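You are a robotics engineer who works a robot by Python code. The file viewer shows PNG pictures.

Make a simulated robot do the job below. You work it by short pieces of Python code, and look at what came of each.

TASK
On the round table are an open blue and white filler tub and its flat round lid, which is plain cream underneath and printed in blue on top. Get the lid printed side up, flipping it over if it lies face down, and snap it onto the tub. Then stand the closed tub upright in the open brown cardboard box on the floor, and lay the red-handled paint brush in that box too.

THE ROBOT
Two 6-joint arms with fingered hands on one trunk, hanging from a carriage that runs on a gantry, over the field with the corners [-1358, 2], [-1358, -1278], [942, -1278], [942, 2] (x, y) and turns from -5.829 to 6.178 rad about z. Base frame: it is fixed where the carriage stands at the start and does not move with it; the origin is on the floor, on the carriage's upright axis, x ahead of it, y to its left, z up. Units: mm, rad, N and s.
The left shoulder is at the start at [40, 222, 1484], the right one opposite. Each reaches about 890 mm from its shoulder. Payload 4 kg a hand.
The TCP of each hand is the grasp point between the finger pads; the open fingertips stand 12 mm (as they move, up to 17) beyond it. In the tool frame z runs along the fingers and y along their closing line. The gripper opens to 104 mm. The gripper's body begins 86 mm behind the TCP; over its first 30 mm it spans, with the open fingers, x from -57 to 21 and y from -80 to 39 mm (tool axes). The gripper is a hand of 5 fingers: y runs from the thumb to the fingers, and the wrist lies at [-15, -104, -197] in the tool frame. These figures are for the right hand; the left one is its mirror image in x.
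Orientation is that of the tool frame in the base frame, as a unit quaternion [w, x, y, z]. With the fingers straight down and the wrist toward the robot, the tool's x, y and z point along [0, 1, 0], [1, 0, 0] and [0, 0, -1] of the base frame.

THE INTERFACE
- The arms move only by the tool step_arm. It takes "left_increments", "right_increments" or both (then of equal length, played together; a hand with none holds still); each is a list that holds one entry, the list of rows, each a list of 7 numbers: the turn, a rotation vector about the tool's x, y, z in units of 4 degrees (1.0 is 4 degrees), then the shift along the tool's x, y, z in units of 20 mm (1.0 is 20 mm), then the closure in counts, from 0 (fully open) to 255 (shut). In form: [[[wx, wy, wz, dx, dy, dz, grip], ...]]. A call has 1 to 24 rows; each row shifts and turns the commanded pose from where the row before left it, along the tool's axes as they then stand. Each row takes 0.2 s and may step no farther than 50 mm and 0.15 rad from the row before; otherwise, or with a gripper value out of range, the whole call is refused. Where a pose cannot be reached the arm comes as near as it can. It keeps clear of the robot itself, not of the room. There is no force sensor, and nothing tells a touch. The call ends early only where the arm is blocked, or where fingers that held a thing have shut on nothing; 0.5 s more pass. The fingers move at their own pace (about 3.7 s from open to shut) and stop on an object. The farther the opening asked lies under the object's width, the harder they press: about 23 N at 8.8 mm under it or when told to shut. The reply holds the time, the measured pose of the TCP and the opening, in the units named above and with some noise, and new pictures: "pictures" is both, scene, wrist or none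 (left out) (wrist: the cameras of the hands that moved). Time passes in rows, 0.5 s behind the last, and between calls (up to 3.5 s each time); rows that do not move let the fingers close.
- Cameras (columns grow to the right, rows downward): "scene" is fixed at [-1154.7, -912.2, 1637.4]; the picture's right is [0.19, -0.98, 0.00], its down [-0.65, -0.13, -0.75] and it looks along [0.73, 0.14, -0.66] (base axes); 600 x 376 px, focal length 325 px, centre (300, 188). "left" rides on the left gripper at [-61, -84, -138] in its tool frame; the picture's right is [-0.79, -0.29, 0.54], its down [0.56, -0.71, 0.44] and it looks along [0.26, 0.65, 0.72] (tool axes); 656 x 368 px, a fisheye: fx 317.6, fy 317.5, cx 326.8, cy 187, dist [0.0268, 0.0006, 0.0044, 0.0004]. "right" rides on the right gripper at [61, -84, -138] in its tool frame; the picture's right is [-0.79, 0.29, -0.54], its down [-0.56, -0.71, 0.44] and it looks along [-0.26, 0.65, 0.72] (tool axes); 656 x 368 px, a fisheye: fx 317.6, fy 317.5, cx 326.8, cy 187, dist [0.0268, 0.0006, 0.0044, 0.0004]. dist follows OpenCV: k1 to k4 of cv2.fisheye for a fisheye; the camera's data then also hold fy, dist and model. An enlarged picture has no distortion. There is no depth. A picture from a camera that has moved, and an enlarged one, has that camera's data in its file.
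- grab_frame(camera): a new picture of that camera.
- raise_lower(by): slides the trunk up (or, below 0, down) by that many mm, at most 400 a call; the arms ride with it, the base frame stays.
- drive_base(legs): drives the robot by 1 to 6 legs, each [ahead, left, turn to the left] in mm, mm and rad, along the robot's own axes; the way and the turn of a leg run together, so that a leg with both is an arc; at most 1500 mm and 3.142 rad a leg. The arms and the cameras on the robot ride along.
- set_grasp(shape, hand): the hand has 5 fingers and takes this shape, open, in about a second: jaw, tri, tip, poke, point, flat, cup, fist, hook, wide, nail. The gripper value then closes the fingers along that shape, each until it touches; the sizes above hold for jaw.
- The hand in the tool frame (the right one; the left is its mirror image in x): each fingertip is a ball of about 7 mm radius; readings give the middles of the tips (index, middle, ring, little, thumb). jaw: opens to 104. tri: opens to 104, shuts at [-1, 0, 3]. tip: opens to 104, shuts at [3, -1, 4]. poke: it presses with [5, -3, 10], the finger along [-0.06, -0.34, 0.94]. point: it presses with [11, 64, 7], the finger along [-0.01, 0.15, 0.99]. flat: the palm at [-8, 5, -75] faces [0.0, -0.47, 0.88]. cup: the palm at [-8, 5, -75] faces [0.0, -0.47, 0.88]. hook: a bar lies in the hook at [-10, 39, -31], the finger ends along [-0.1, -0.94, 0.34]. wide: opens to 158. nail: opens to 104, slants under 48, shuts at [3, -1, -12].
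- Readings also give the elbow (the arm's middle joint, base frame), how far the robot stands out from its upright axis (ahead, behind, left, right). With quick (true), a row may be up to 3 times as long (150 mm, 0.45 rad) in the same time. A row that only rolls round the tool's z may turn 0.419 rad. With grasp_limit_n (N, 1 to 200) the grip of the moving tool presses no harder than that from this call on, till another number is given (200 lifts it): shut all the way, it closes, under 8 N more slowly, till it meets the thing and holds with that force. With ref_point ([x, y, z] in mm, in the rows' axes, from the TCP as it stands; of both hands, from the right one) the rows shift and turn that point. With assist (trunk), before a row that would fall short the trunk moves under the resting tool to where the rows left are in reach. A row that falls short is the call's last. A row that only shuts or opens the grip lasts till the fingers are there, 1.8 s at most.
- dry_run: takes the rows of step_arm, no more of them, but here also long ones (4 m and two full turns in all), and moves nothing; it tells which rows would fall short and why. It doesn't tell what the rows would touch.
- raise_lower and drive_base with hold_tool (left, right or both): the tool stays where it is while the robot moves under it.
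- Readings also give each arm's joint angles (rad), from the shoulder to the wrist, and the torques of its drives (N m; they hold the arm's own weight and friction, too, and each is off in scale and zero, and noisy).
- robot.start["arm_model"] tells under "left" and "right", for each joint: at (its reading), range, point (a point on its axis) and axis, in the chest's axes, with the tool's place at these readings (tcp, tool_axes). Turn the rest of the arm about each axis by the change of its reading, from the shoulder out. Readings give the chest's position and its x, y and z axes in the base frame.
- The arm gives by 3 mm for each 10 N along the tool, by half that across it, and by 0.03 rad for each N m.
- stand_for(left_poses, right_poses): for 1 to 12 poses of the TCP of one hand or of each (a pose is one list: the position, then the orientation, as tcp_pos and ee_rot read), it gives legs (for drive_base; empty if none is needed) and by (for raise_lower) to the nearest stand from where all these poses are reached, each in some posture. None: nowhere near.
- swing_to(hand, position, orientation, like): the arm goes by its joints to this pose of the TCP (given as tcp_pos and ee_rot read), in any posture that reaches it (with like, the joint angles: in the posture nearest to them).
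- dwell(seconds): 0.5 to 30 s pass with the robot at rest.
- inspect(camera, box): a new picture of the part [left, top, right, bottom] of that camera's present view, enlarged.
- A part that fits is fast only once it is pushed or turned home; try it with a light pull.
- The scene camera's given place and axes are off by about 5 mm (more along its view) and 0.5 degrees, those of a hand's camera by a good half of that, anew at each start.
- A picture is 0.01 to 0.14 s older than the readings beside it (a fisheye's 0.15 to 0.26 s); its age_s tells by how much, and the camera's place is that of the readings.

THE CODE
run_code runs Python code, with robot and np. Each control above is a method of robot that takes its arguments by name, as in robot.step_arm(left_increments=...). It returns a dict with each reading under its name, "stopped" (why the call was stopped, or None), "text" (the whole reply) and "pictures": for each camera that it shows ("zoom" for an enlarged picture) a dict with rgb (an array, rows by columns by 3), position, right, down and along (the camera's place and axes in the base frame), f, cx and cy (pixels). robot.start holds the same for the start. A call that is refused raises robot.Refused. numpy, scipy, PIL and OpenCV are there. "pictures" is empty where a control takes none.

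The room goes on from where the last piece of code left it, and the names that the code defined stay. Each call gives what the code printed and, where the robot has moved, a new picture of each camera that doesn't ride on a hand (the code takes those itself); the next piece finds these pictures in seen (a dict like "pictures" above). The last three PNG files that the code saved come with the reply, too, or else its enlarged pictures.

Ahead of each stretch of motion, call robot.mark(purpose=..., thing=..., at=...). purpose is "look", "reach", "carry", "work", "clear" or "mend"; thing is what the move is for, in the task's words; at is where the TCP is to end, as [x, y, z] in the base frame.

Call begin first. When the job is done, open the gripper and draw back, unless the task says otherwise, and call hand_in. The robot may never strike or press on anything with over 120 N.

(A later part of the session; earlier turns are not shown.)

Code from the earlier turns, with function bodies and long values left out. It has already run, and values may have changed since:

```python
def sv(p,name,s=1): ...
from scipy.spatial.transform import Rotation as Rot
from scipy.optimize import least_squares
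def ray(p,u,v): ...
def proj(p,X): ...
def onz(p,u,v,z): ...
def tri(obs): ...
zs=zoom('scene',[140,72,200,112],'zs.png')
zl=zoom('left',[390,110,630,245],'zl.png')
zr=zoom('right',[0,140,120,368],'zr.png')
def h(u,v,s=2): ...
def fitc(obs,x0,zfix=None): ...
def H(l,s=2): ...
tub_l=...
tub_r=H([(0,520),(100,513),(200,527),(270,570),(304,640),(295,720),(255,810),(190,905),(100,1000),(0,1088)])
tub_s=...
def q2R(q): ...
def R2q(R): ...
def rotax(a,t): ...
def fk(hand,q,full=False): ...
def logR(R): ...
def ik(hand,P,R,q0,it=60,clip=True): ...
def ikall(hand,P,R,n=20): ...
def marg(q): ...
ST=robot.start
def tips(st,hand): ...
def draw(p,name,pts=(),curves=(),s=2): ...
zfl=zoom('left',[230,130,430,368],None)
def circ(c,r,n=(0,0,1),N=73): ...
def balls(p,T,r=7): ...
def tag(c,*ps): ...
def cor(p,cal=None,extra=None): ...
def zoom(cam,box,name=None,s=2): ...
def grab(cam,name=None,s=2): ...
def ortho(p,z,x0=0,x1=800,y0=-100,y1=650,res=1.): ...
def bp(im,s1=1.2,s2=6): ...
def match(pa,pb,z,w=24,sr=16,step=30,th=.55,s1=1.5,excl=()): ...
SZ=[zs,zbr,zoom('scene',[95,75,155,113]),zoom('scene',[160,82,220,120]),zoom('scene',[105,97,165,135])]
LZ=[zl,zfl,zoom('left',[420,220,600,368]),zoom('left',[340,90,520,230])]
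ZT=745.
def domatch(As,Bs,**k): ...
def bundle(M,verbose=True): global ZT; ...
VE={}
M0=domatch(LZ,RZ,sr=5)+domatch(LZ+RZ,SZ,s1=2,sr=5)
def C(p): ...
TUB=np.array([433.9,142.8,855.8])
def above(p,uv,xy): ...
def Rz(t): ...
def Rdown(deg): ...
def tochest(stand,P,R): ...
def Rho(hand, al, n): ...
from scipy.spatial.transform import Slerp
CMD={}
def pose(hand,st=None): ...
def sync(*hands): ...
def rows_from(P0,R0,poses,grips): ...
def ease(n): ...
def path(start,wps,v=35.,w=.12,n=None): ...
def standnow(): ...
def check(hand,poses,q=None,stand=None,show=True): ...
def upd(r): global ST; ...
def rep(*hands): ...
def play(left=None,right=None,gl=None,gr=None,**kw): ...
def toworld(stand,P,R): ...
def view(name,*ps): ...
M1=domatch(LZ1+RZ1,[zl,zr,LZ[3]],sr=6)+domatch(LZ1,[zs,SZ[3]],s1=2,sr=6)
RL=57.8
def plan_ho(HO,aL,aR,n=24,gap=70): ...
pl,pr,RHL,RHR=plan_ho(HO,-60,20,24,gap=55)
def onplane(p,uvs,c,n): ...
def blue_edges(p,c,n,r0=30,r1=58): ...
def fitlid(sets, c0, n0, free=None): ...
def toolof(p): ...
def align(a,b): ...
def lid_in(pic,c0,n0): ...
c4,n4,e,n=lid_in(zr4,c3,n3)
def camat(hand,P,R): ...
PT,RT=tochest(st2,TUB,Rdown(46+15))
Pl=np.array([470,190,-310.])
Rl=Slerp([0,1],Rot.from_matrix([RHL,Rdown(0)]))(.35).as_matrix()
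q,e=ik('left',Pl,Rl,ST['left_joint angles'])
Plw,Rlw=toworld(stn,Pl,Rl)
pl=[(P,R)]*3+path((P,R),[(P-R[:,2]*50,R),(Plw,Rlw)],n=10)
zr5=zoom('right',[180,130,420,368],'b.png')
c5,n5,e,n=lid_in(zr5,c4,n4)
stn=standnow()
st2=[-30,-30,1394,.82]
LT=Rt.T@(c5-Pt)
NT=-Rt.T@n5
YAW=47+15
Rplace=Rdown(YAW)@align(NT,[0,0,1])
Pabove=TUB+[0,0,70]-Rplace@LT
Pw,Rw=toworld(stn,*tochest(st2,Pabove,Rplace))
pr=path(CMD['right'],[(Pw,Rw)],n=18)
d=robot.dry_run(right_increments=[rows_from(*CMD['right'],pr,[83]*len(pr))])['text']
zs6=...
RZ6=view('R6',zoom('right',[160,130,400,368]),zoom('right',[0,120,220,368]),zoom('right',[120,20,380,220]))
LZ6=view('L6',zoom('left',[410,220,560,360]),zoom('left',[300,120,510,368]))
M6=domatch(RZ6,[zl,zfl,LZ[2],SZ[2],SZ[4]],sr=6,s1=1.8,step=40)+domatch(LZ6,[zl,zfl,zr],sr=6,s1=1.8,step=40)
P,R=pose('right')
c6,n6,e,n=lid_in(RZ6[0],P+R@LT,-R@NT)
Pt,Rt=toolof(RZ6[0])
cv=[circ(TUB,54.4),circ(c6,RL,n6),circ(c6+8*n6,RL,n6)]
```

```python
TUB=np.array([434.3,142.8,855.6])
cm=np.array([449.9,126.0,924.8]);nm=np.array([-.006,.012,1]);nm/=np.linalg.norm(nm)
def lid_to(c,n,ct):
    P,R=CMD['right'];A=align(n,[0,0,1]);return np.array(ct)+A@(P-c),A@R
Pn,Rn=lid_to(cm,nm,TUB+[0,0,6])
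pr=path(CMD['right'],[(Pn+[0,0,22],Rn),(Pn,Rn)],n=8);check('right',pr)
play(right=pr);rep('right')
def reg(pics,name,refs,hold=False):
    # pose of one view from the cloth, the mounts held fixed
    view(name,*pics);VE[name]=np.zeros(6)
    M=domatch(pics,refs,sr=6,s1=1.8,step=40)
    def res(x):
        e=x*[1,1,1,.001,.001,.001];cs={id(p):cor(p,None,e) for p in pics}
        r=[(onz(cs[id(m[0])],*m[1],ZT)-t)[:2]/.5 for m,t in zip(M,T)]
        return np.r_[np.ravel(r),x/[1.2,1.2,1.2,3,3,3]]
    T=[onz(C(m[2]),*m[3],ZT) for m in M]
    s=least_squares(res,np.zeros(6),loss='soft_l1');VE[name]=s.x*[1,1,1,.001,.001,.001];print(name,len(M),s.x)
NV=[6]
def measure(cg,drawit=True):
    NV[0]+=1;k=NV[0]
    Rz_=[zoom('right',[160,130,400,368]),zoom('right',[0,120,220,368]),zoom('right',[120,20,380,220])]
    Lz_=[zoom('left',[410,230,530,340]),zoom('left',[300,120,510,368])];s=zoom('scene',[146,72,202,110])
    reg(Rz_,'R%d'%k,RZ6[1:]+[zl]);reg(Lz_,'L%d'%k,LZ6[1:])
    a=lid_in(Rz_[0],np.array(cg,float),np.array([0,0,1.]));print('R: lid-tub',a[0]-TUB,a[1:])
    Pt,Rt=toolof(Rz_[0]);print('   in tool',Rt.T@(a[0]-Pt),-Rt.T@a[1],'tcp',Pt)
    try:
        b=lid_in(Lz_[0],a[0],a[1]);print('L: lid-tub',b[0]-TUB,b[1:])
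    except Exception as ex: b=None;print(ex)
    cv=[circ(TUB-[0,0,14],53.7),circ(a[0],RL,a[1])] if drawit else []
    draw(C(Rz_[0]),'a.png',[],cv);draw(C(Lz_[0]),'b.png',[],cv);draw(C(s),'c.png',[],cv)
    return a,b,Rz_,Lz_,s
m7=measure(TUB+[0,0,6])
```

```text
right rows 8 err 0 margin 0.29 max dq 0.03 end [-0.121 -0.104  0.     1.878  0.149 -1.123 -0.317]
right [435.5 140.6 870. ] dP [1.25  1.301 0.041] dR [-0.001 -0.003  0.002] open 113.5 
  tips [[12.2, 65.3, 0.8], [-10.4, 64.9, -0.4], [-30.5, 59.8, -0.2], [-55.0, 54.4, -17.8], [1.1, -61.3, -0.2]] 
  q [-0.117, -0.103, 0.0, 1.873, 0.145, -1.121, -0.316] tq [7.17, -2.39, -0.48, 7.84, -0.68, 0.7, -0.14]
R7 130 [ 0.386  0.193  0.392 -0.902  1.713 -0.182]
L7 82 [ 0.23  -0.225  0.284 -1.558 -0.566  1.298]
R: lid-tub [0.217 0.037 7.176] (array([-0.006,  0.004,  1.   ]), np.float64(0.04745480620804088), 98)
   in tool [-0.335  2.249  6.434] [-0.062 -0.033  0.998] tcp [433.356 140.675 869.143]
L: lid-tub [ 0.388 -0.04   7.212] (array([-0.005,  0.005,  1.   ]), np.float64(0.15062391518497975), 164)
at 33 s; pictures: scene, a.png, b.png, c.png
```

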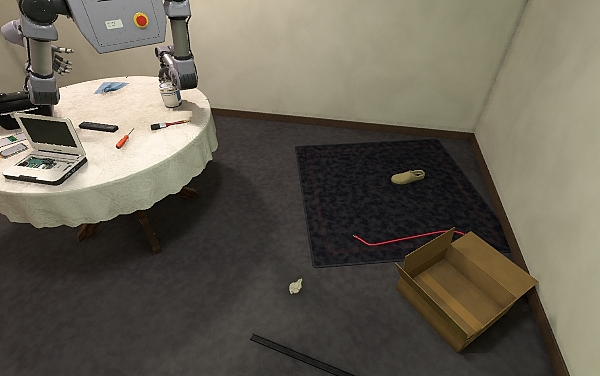

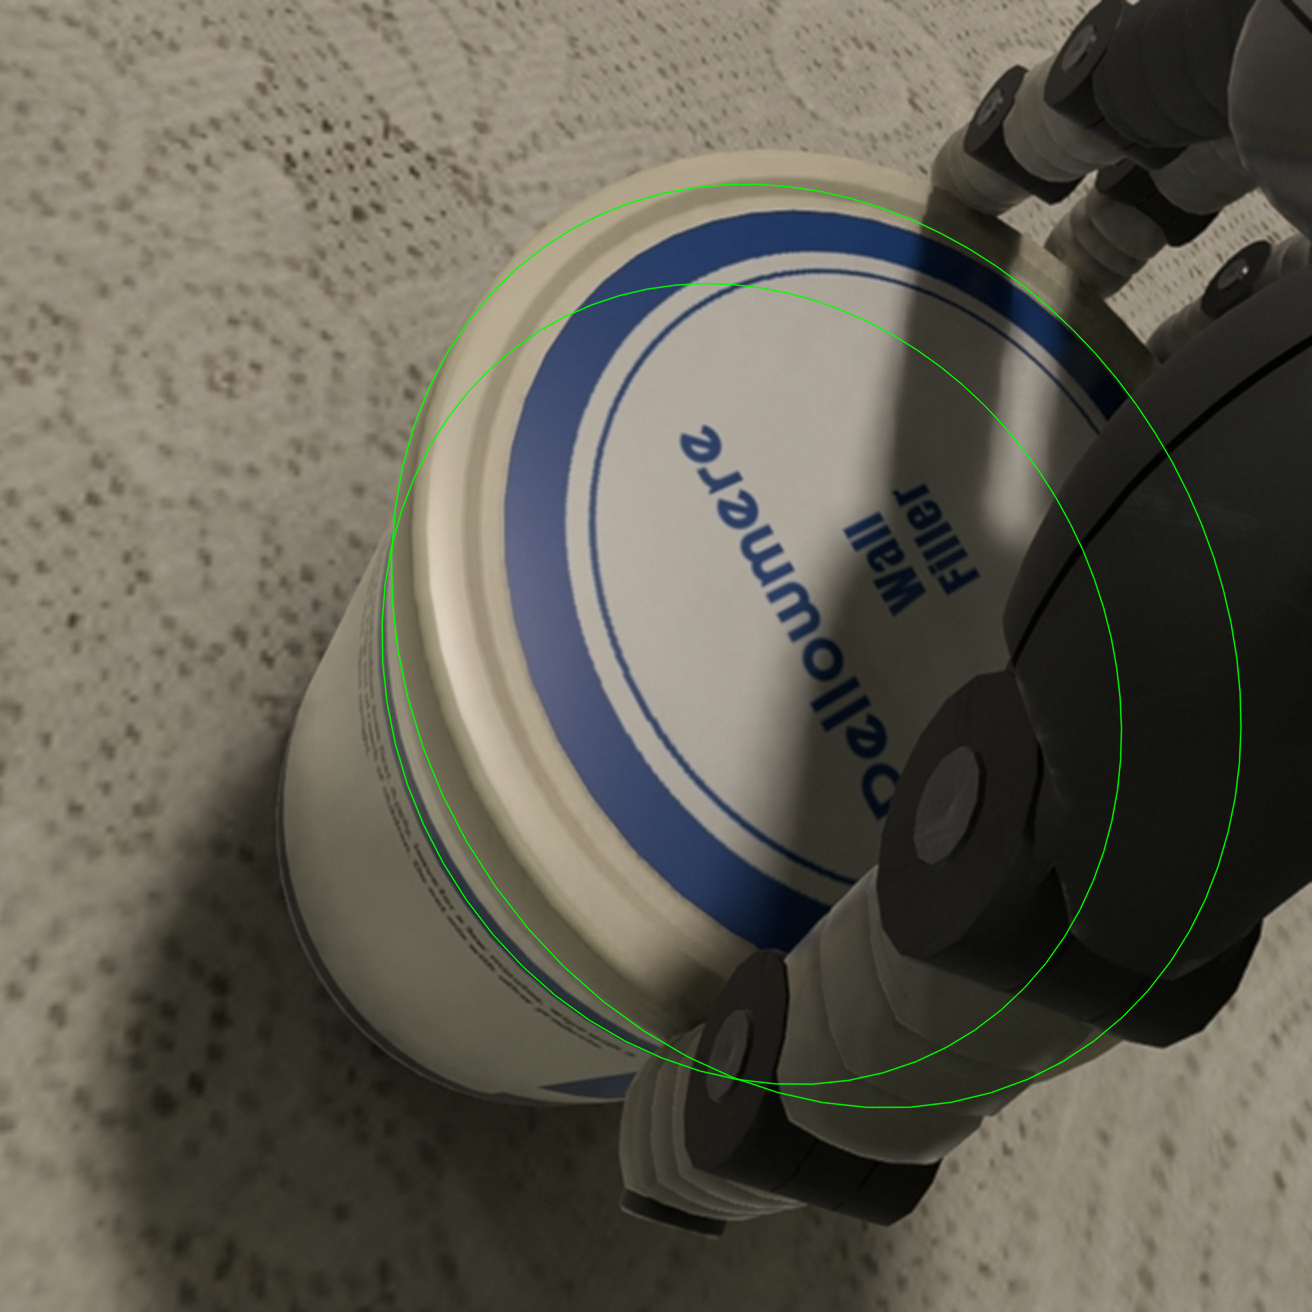

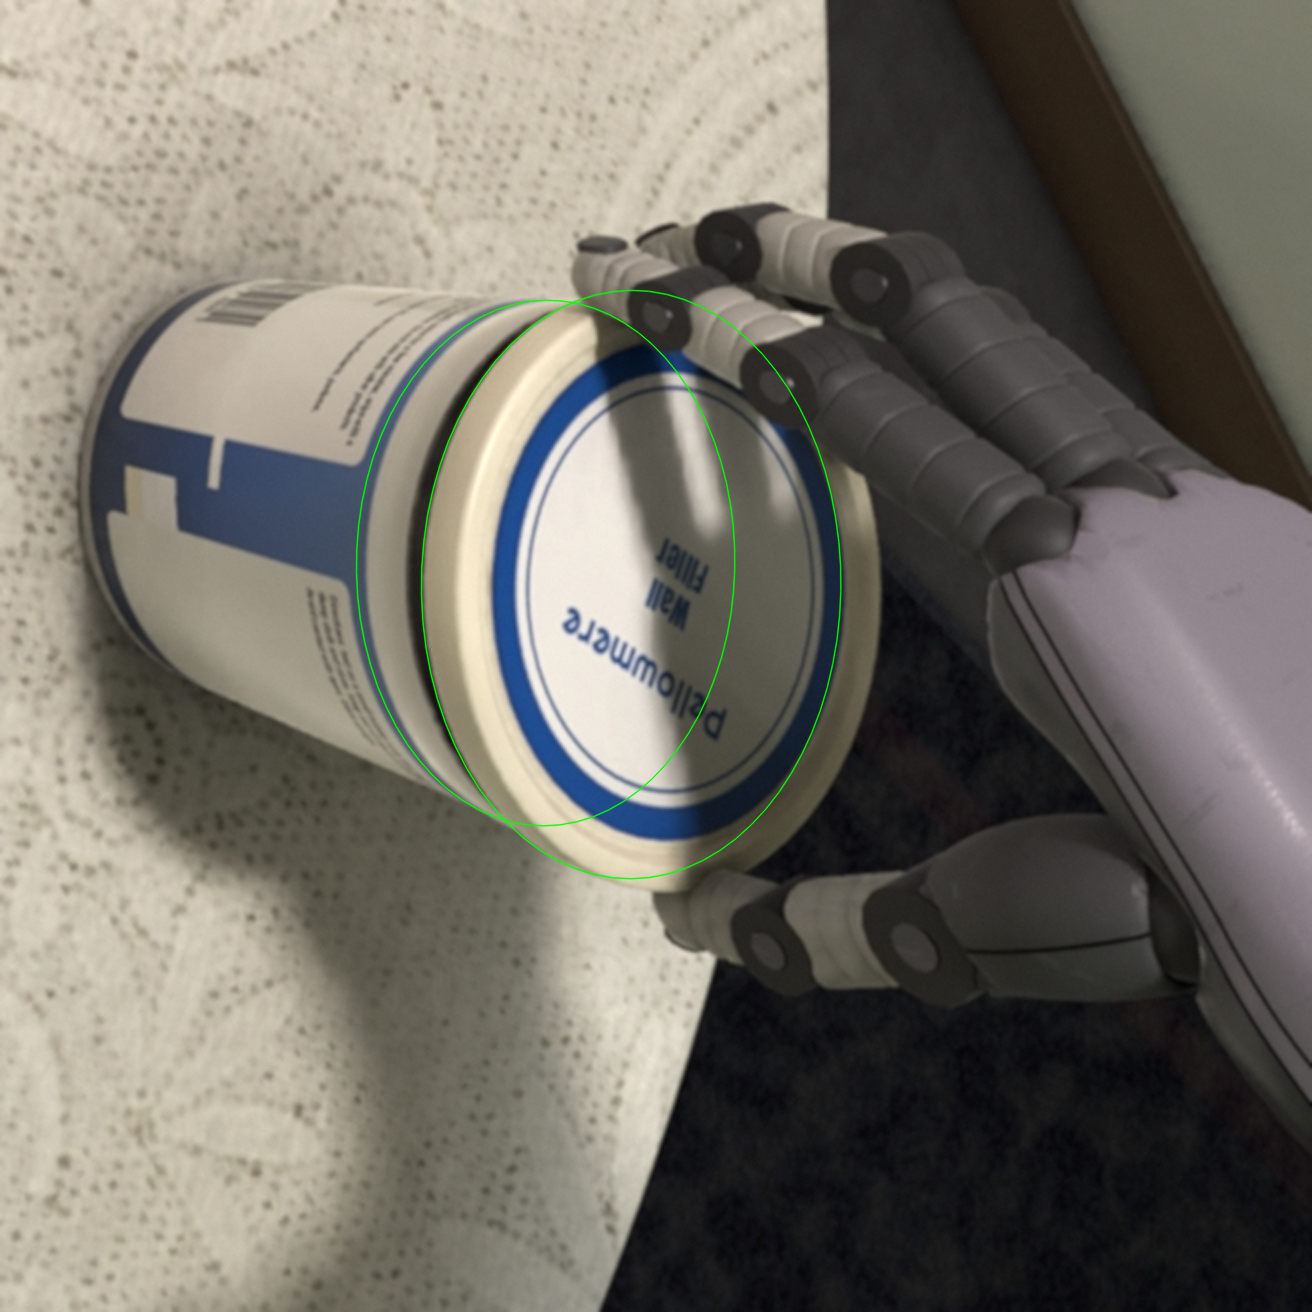

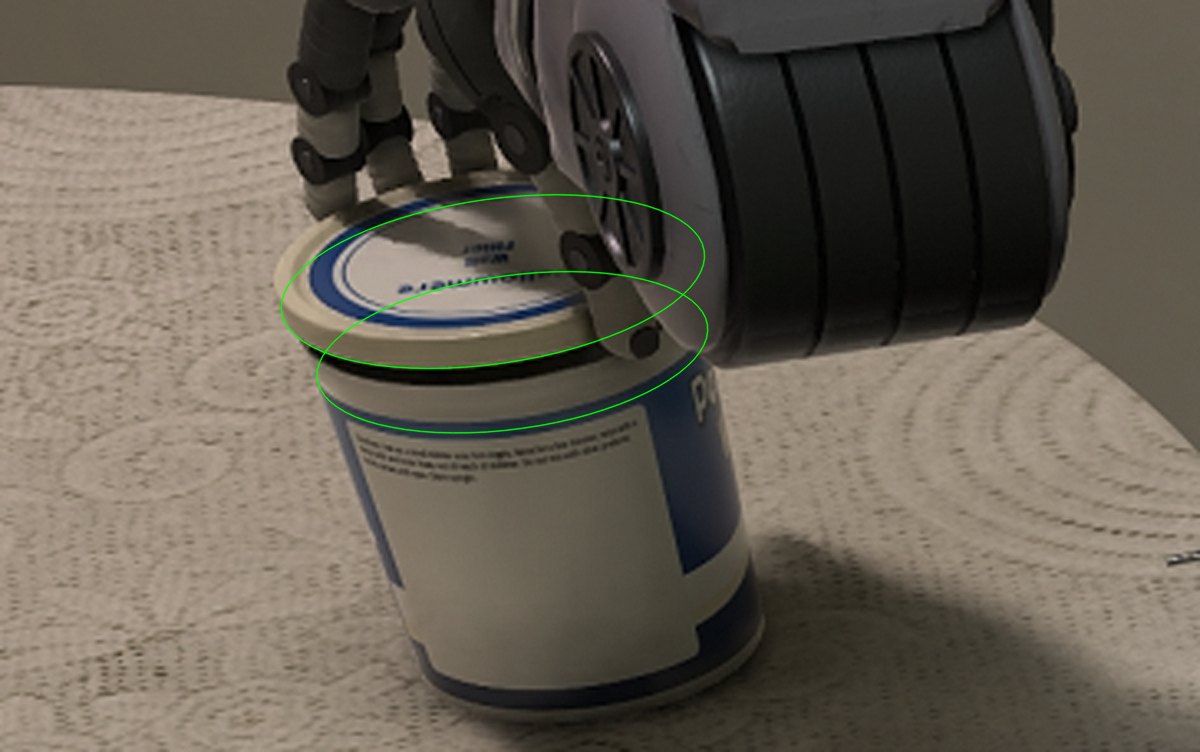

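```python
Pn,Rn=lid_to(TUB+[.3,0,7.2],np.array([-.0055,.0045,1]),TUB+[0,0,-7])
play(right=path(CMD['right'],[(Pn,Rn)],n=6));rep('right')
m8=measure(TUB+[0,0,-5],False)
```

```text
right [433.5 139.8 858. ] dP [-0.49   0.533  2.255] dR [-0.001  0.001  0.002] open 113.7 
  tips [[12.2, 65.3, 0.8], [-10.4, 64.9, -0.4], [-30.5, 59.8, -0.2], [-55.0, 54.4, -17.8], [1.1, -61.3, -0.2]] 
  q [-0.119, -0.093, 0.0, 1.836, 0.168, -1.084, -0.316] tq [5.87, -2.09, -0.23, 6.28, -0.56, 0.44, -0.27]
R8 127 [ 0.01  -0.192  0.85   0.702  0.524  1.182]
L8 82 [ 0.268 -0.147  0.101 -1.295 -0.659  1.488]
R: lid-tub [-0.417 -0.055 -4.14 ] (array([0.   , 0.002, 1.   ]), np.float64(0.02968203309107409), 96)
   in tool [0.489 2.615 5.976] [-0.065 -0.035  0.997] tcp [433.303 139.86  857.303]
L: lid-tub [-0.288 -0.032 -4.736] (array([0.001, 0.   , 1.   ]), np.float64(0.12386851019783762), 146)
at 35 s; pictures: scene, a.png, b.png, c.png
```

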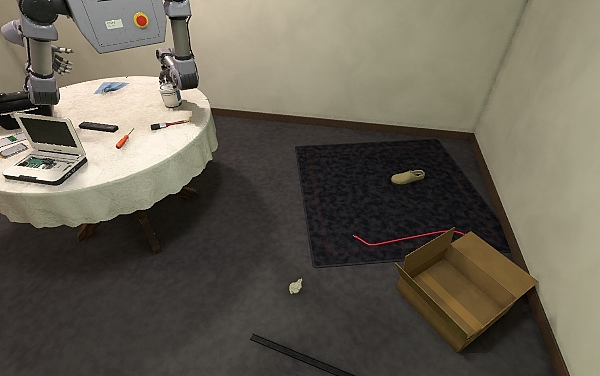

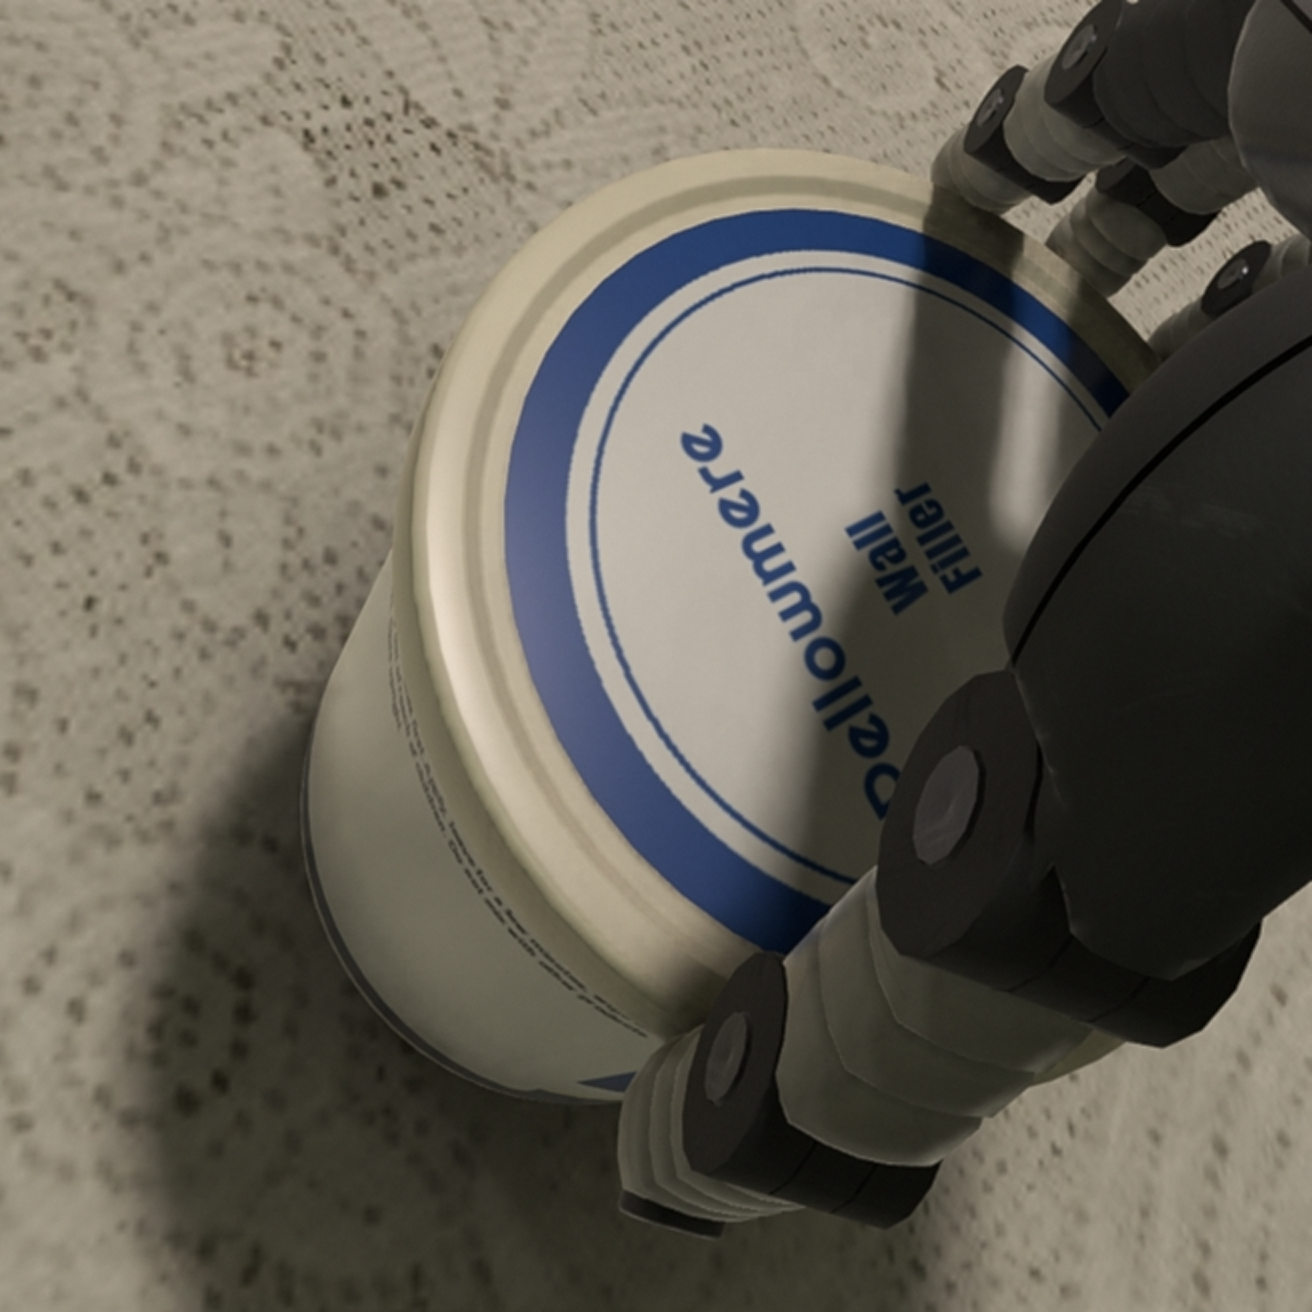

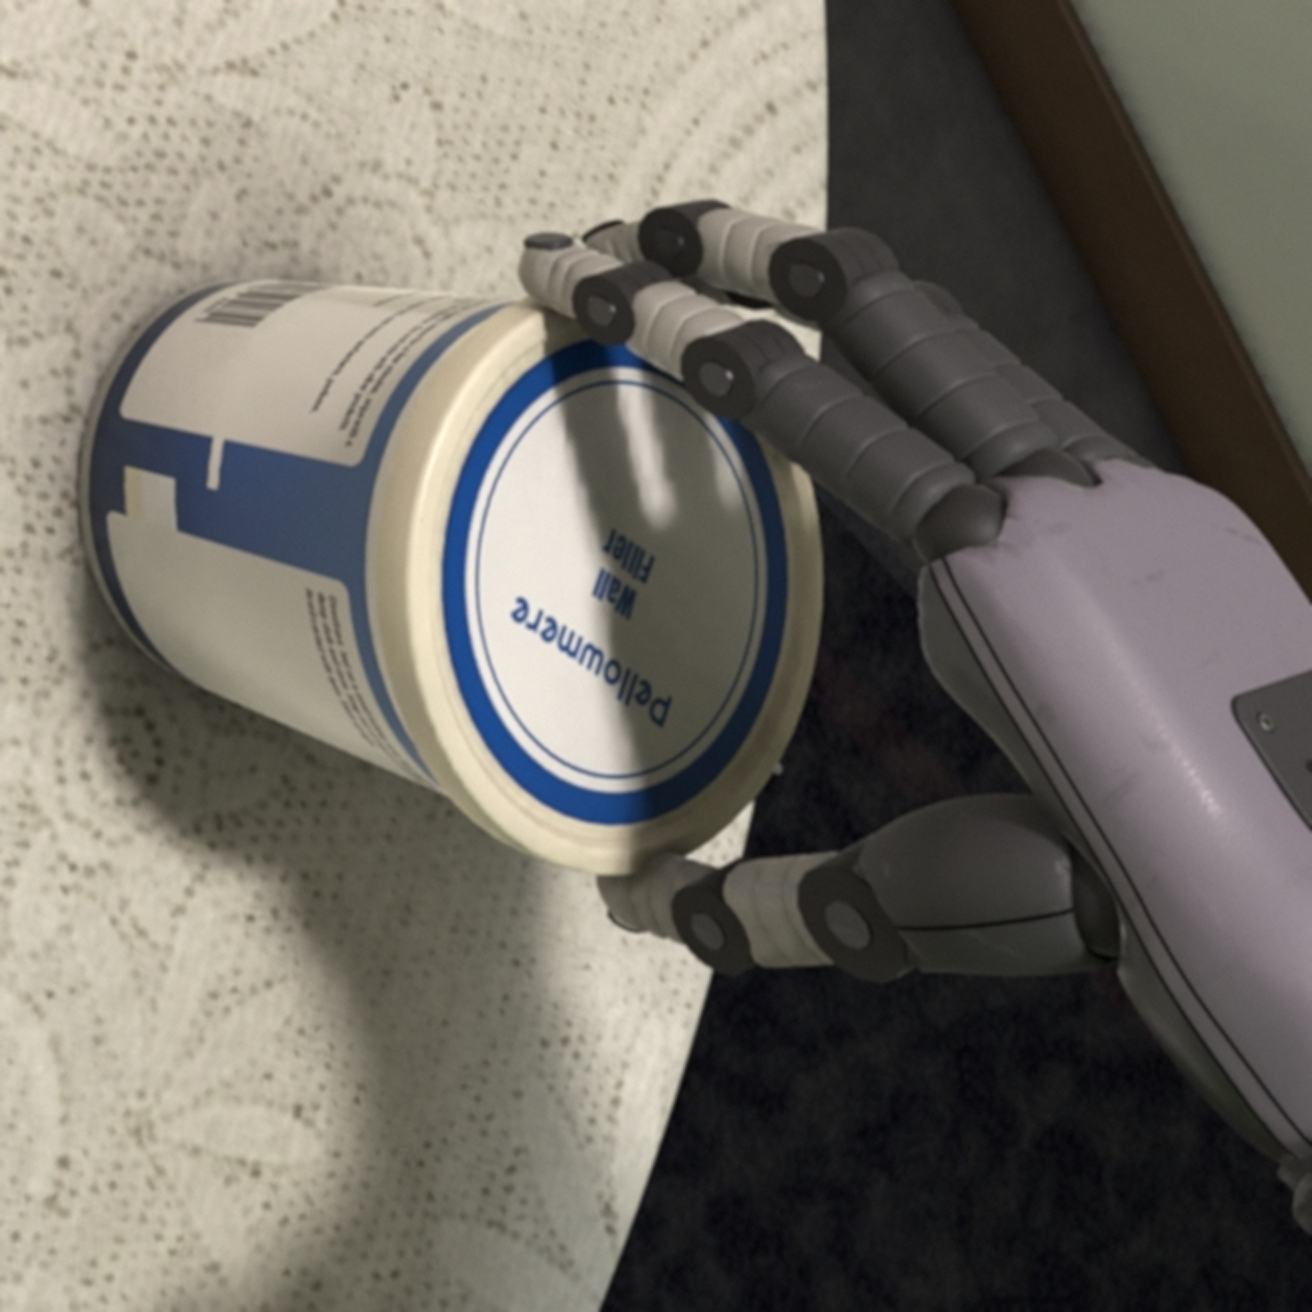

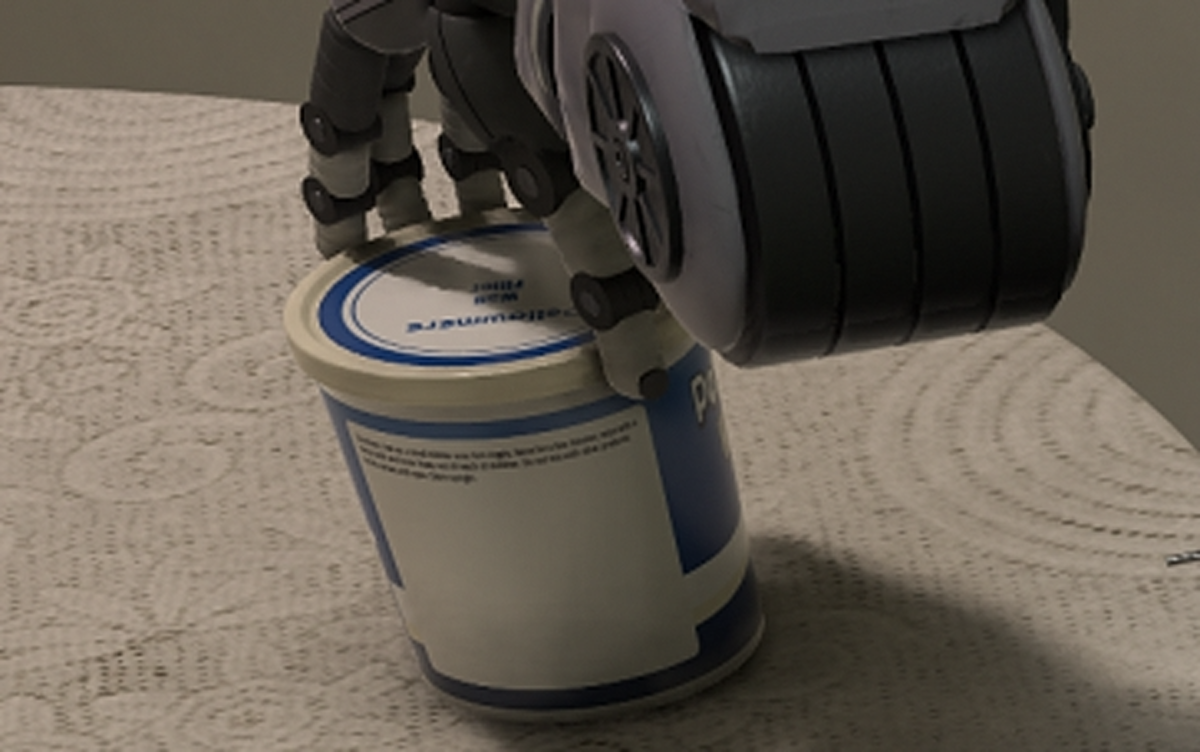

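```python
P,R=CMD['right'];Pseat=P+[0,0,2.3]
robot.mark(purpose='work',thing='lid',at=(P+[0,0,-8]).tolist())
play(right=[(P,R)]+path((P,R),[(P+[0,0,-8],R)],n=5),gr=88,grasp_limit_n=25);rep('right')
m9=measure(TUB+[0,0,-5],False)
```

```text
right [433.2 139.2 855.6] dP [-0.79  -0.067  7.855] dR [0.002 0.002 0.002] open 102.7 
  tips [[11.6, 65.3, -0.9], [-10.2, 66.7, 0.6], [-30.5, 59.8, -0.2], [-55.0, 54.4, -17.8], [0.2, -59.9, 1.1]] 
  q [-0.119, -0.093, 0.0, 1.829, 0.166, -1.08, -0.318] tq [4.64, -1.73, -1.07, 2.71, -0.5, 0.54, -0.48]
R9 124 [0.443 0.8   0.896 0.535 1.57  0.311]
L9 81 [-0.878 -0.307 -0.071 -0.977  0.144  0.99 ]
R: lid-tub [ 0.107  0.386 -5.577] (array([-0.001, -0.   ,  1.   ]), np.float64(0.02778424042186245), 96)
   in tool [-0.564  2.817  5.198] [-0.066 -0.03   0.997] tcp [432.783 140.682 855.158]
L: lid-tub [ 0.395 -0.016 -6.159] (array([ 0.001, -0.   ,  1.   ]), np.float64(0.13767247131376692), 146)
at 36 s; pictures: scene, a.png, b.png, c.png
```

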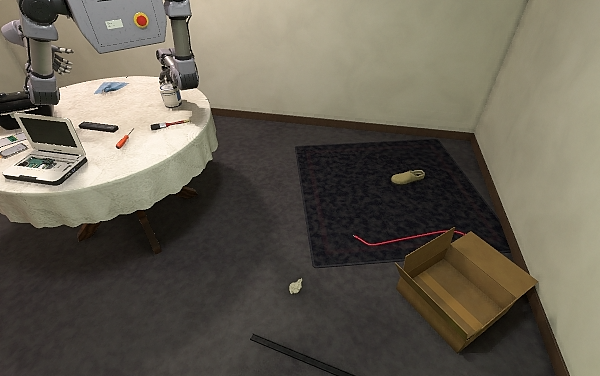

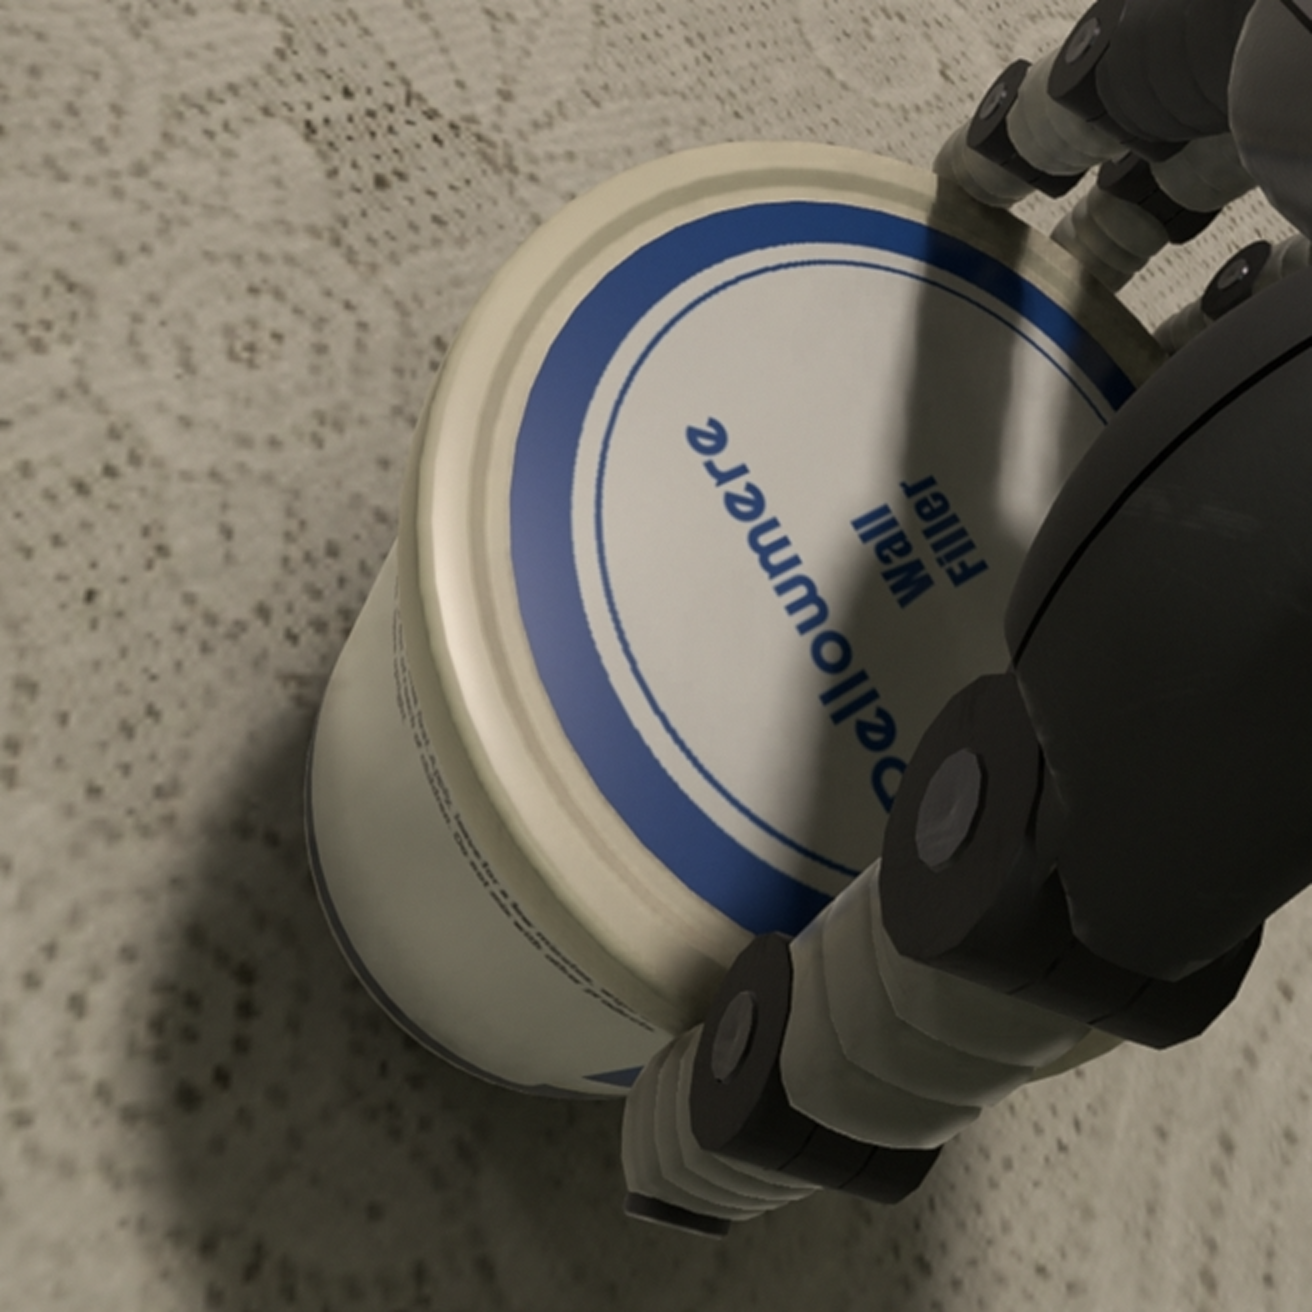

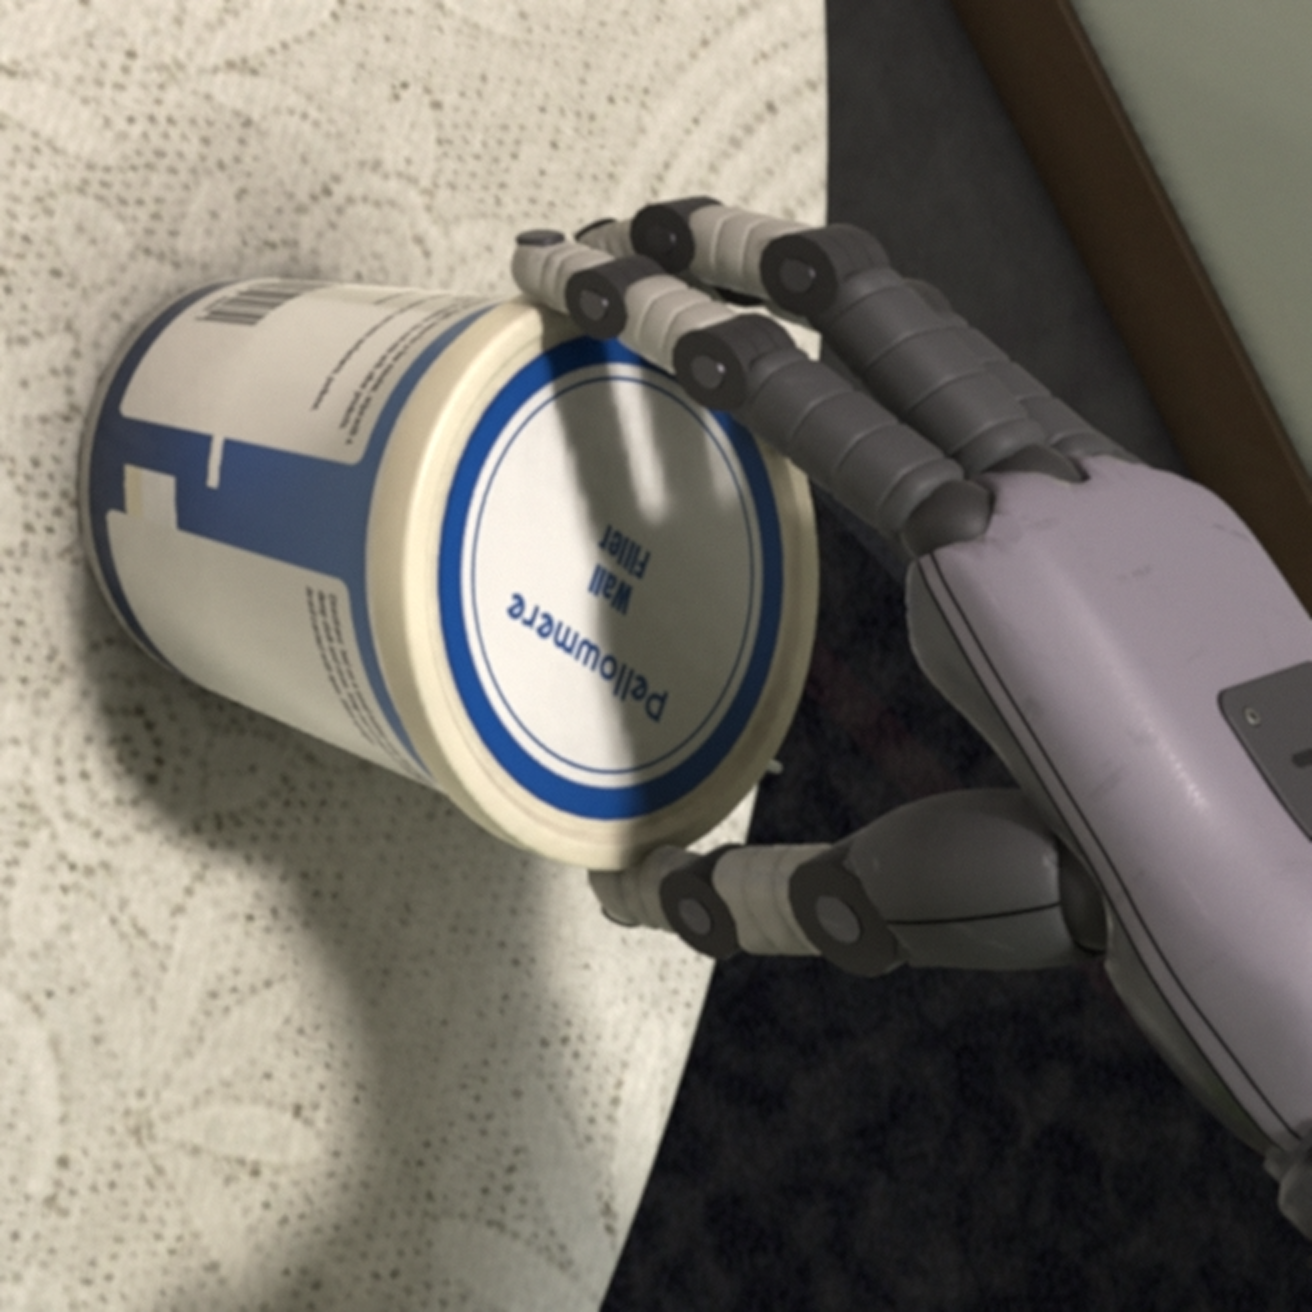

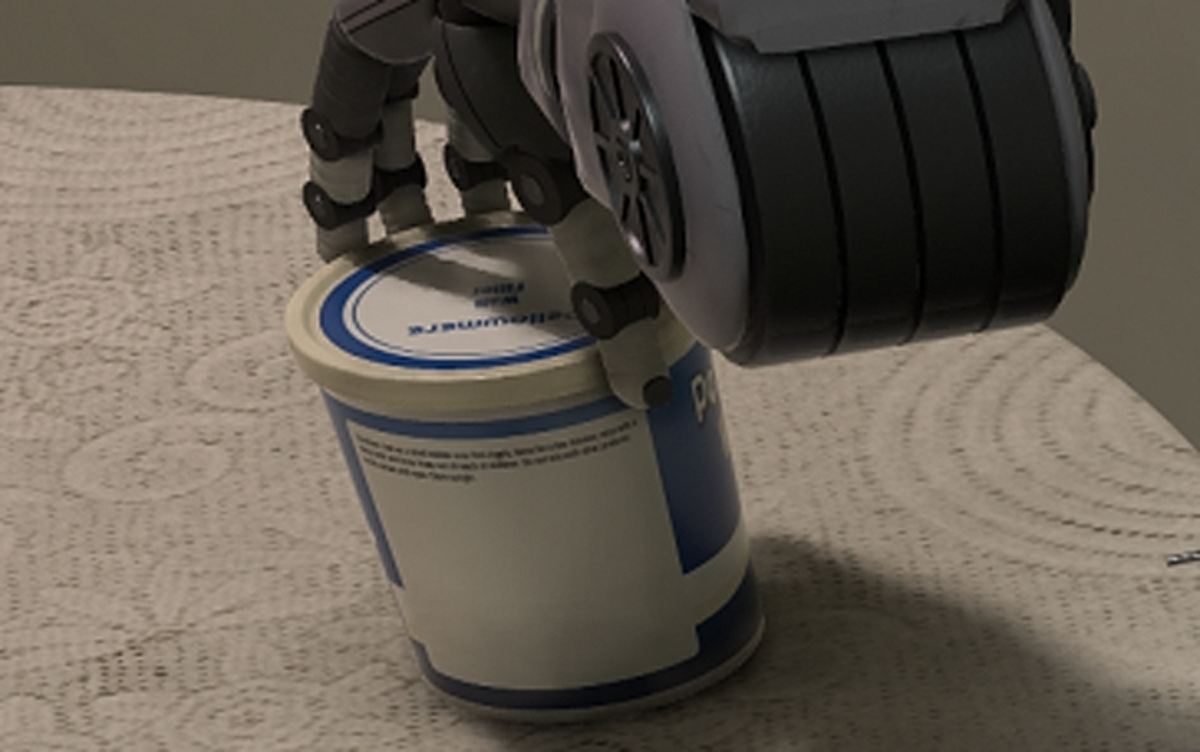

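```python
P,R=CMD['right']
play(right=path((P,R),[(P+[0,0,-5],R)],n=3));rep('right')
m10=measure(TUB+[0,0,-6],False)
```

```text
right [434.  138.6 850. ] dP [ 0.01  -0.667  7.255] dR [-0.007  0.002  0.002] open 113.3 
  tips [[11.9, 68.1, -0.8], [-10.2, 66.7, 0.6], [-30.5, 59.8, -0.2], [-55.0, 54.4, -17.8], [0.2, -59.9, 1.1]] 
  q [-0.122, -0.089, 0.0, 1.815, 0.175, -1.052, -0.319] tq [4.65, -1.81, -0.23, 3.22, -0.39, 0.47, -0.45]
R10 111 [-1.061 -0.446  1.431 -0.84   0.269 -0.978]
L10 81 [-0.747 -0.174  0.023 -1.402  0.098  0.951]
R: lid-tub [-0.007  0.315 -5.442] (array([0.   , 0.001, 1.   ]), np.float64(0.04538756743967909), 96)
   in tool [1.842 3.531 0.019] [-0.067 -0.04   0.997] tcp [434.205 139.141 849.918]
L: lid-tub [ 0.183  0.328 -5.812] (array([ 0.002, -0.   ,  1.   ]), np.float64(0.1312170481066346), 142)
at 38 s; pictures: scene, a.png, b.png, c.png
```

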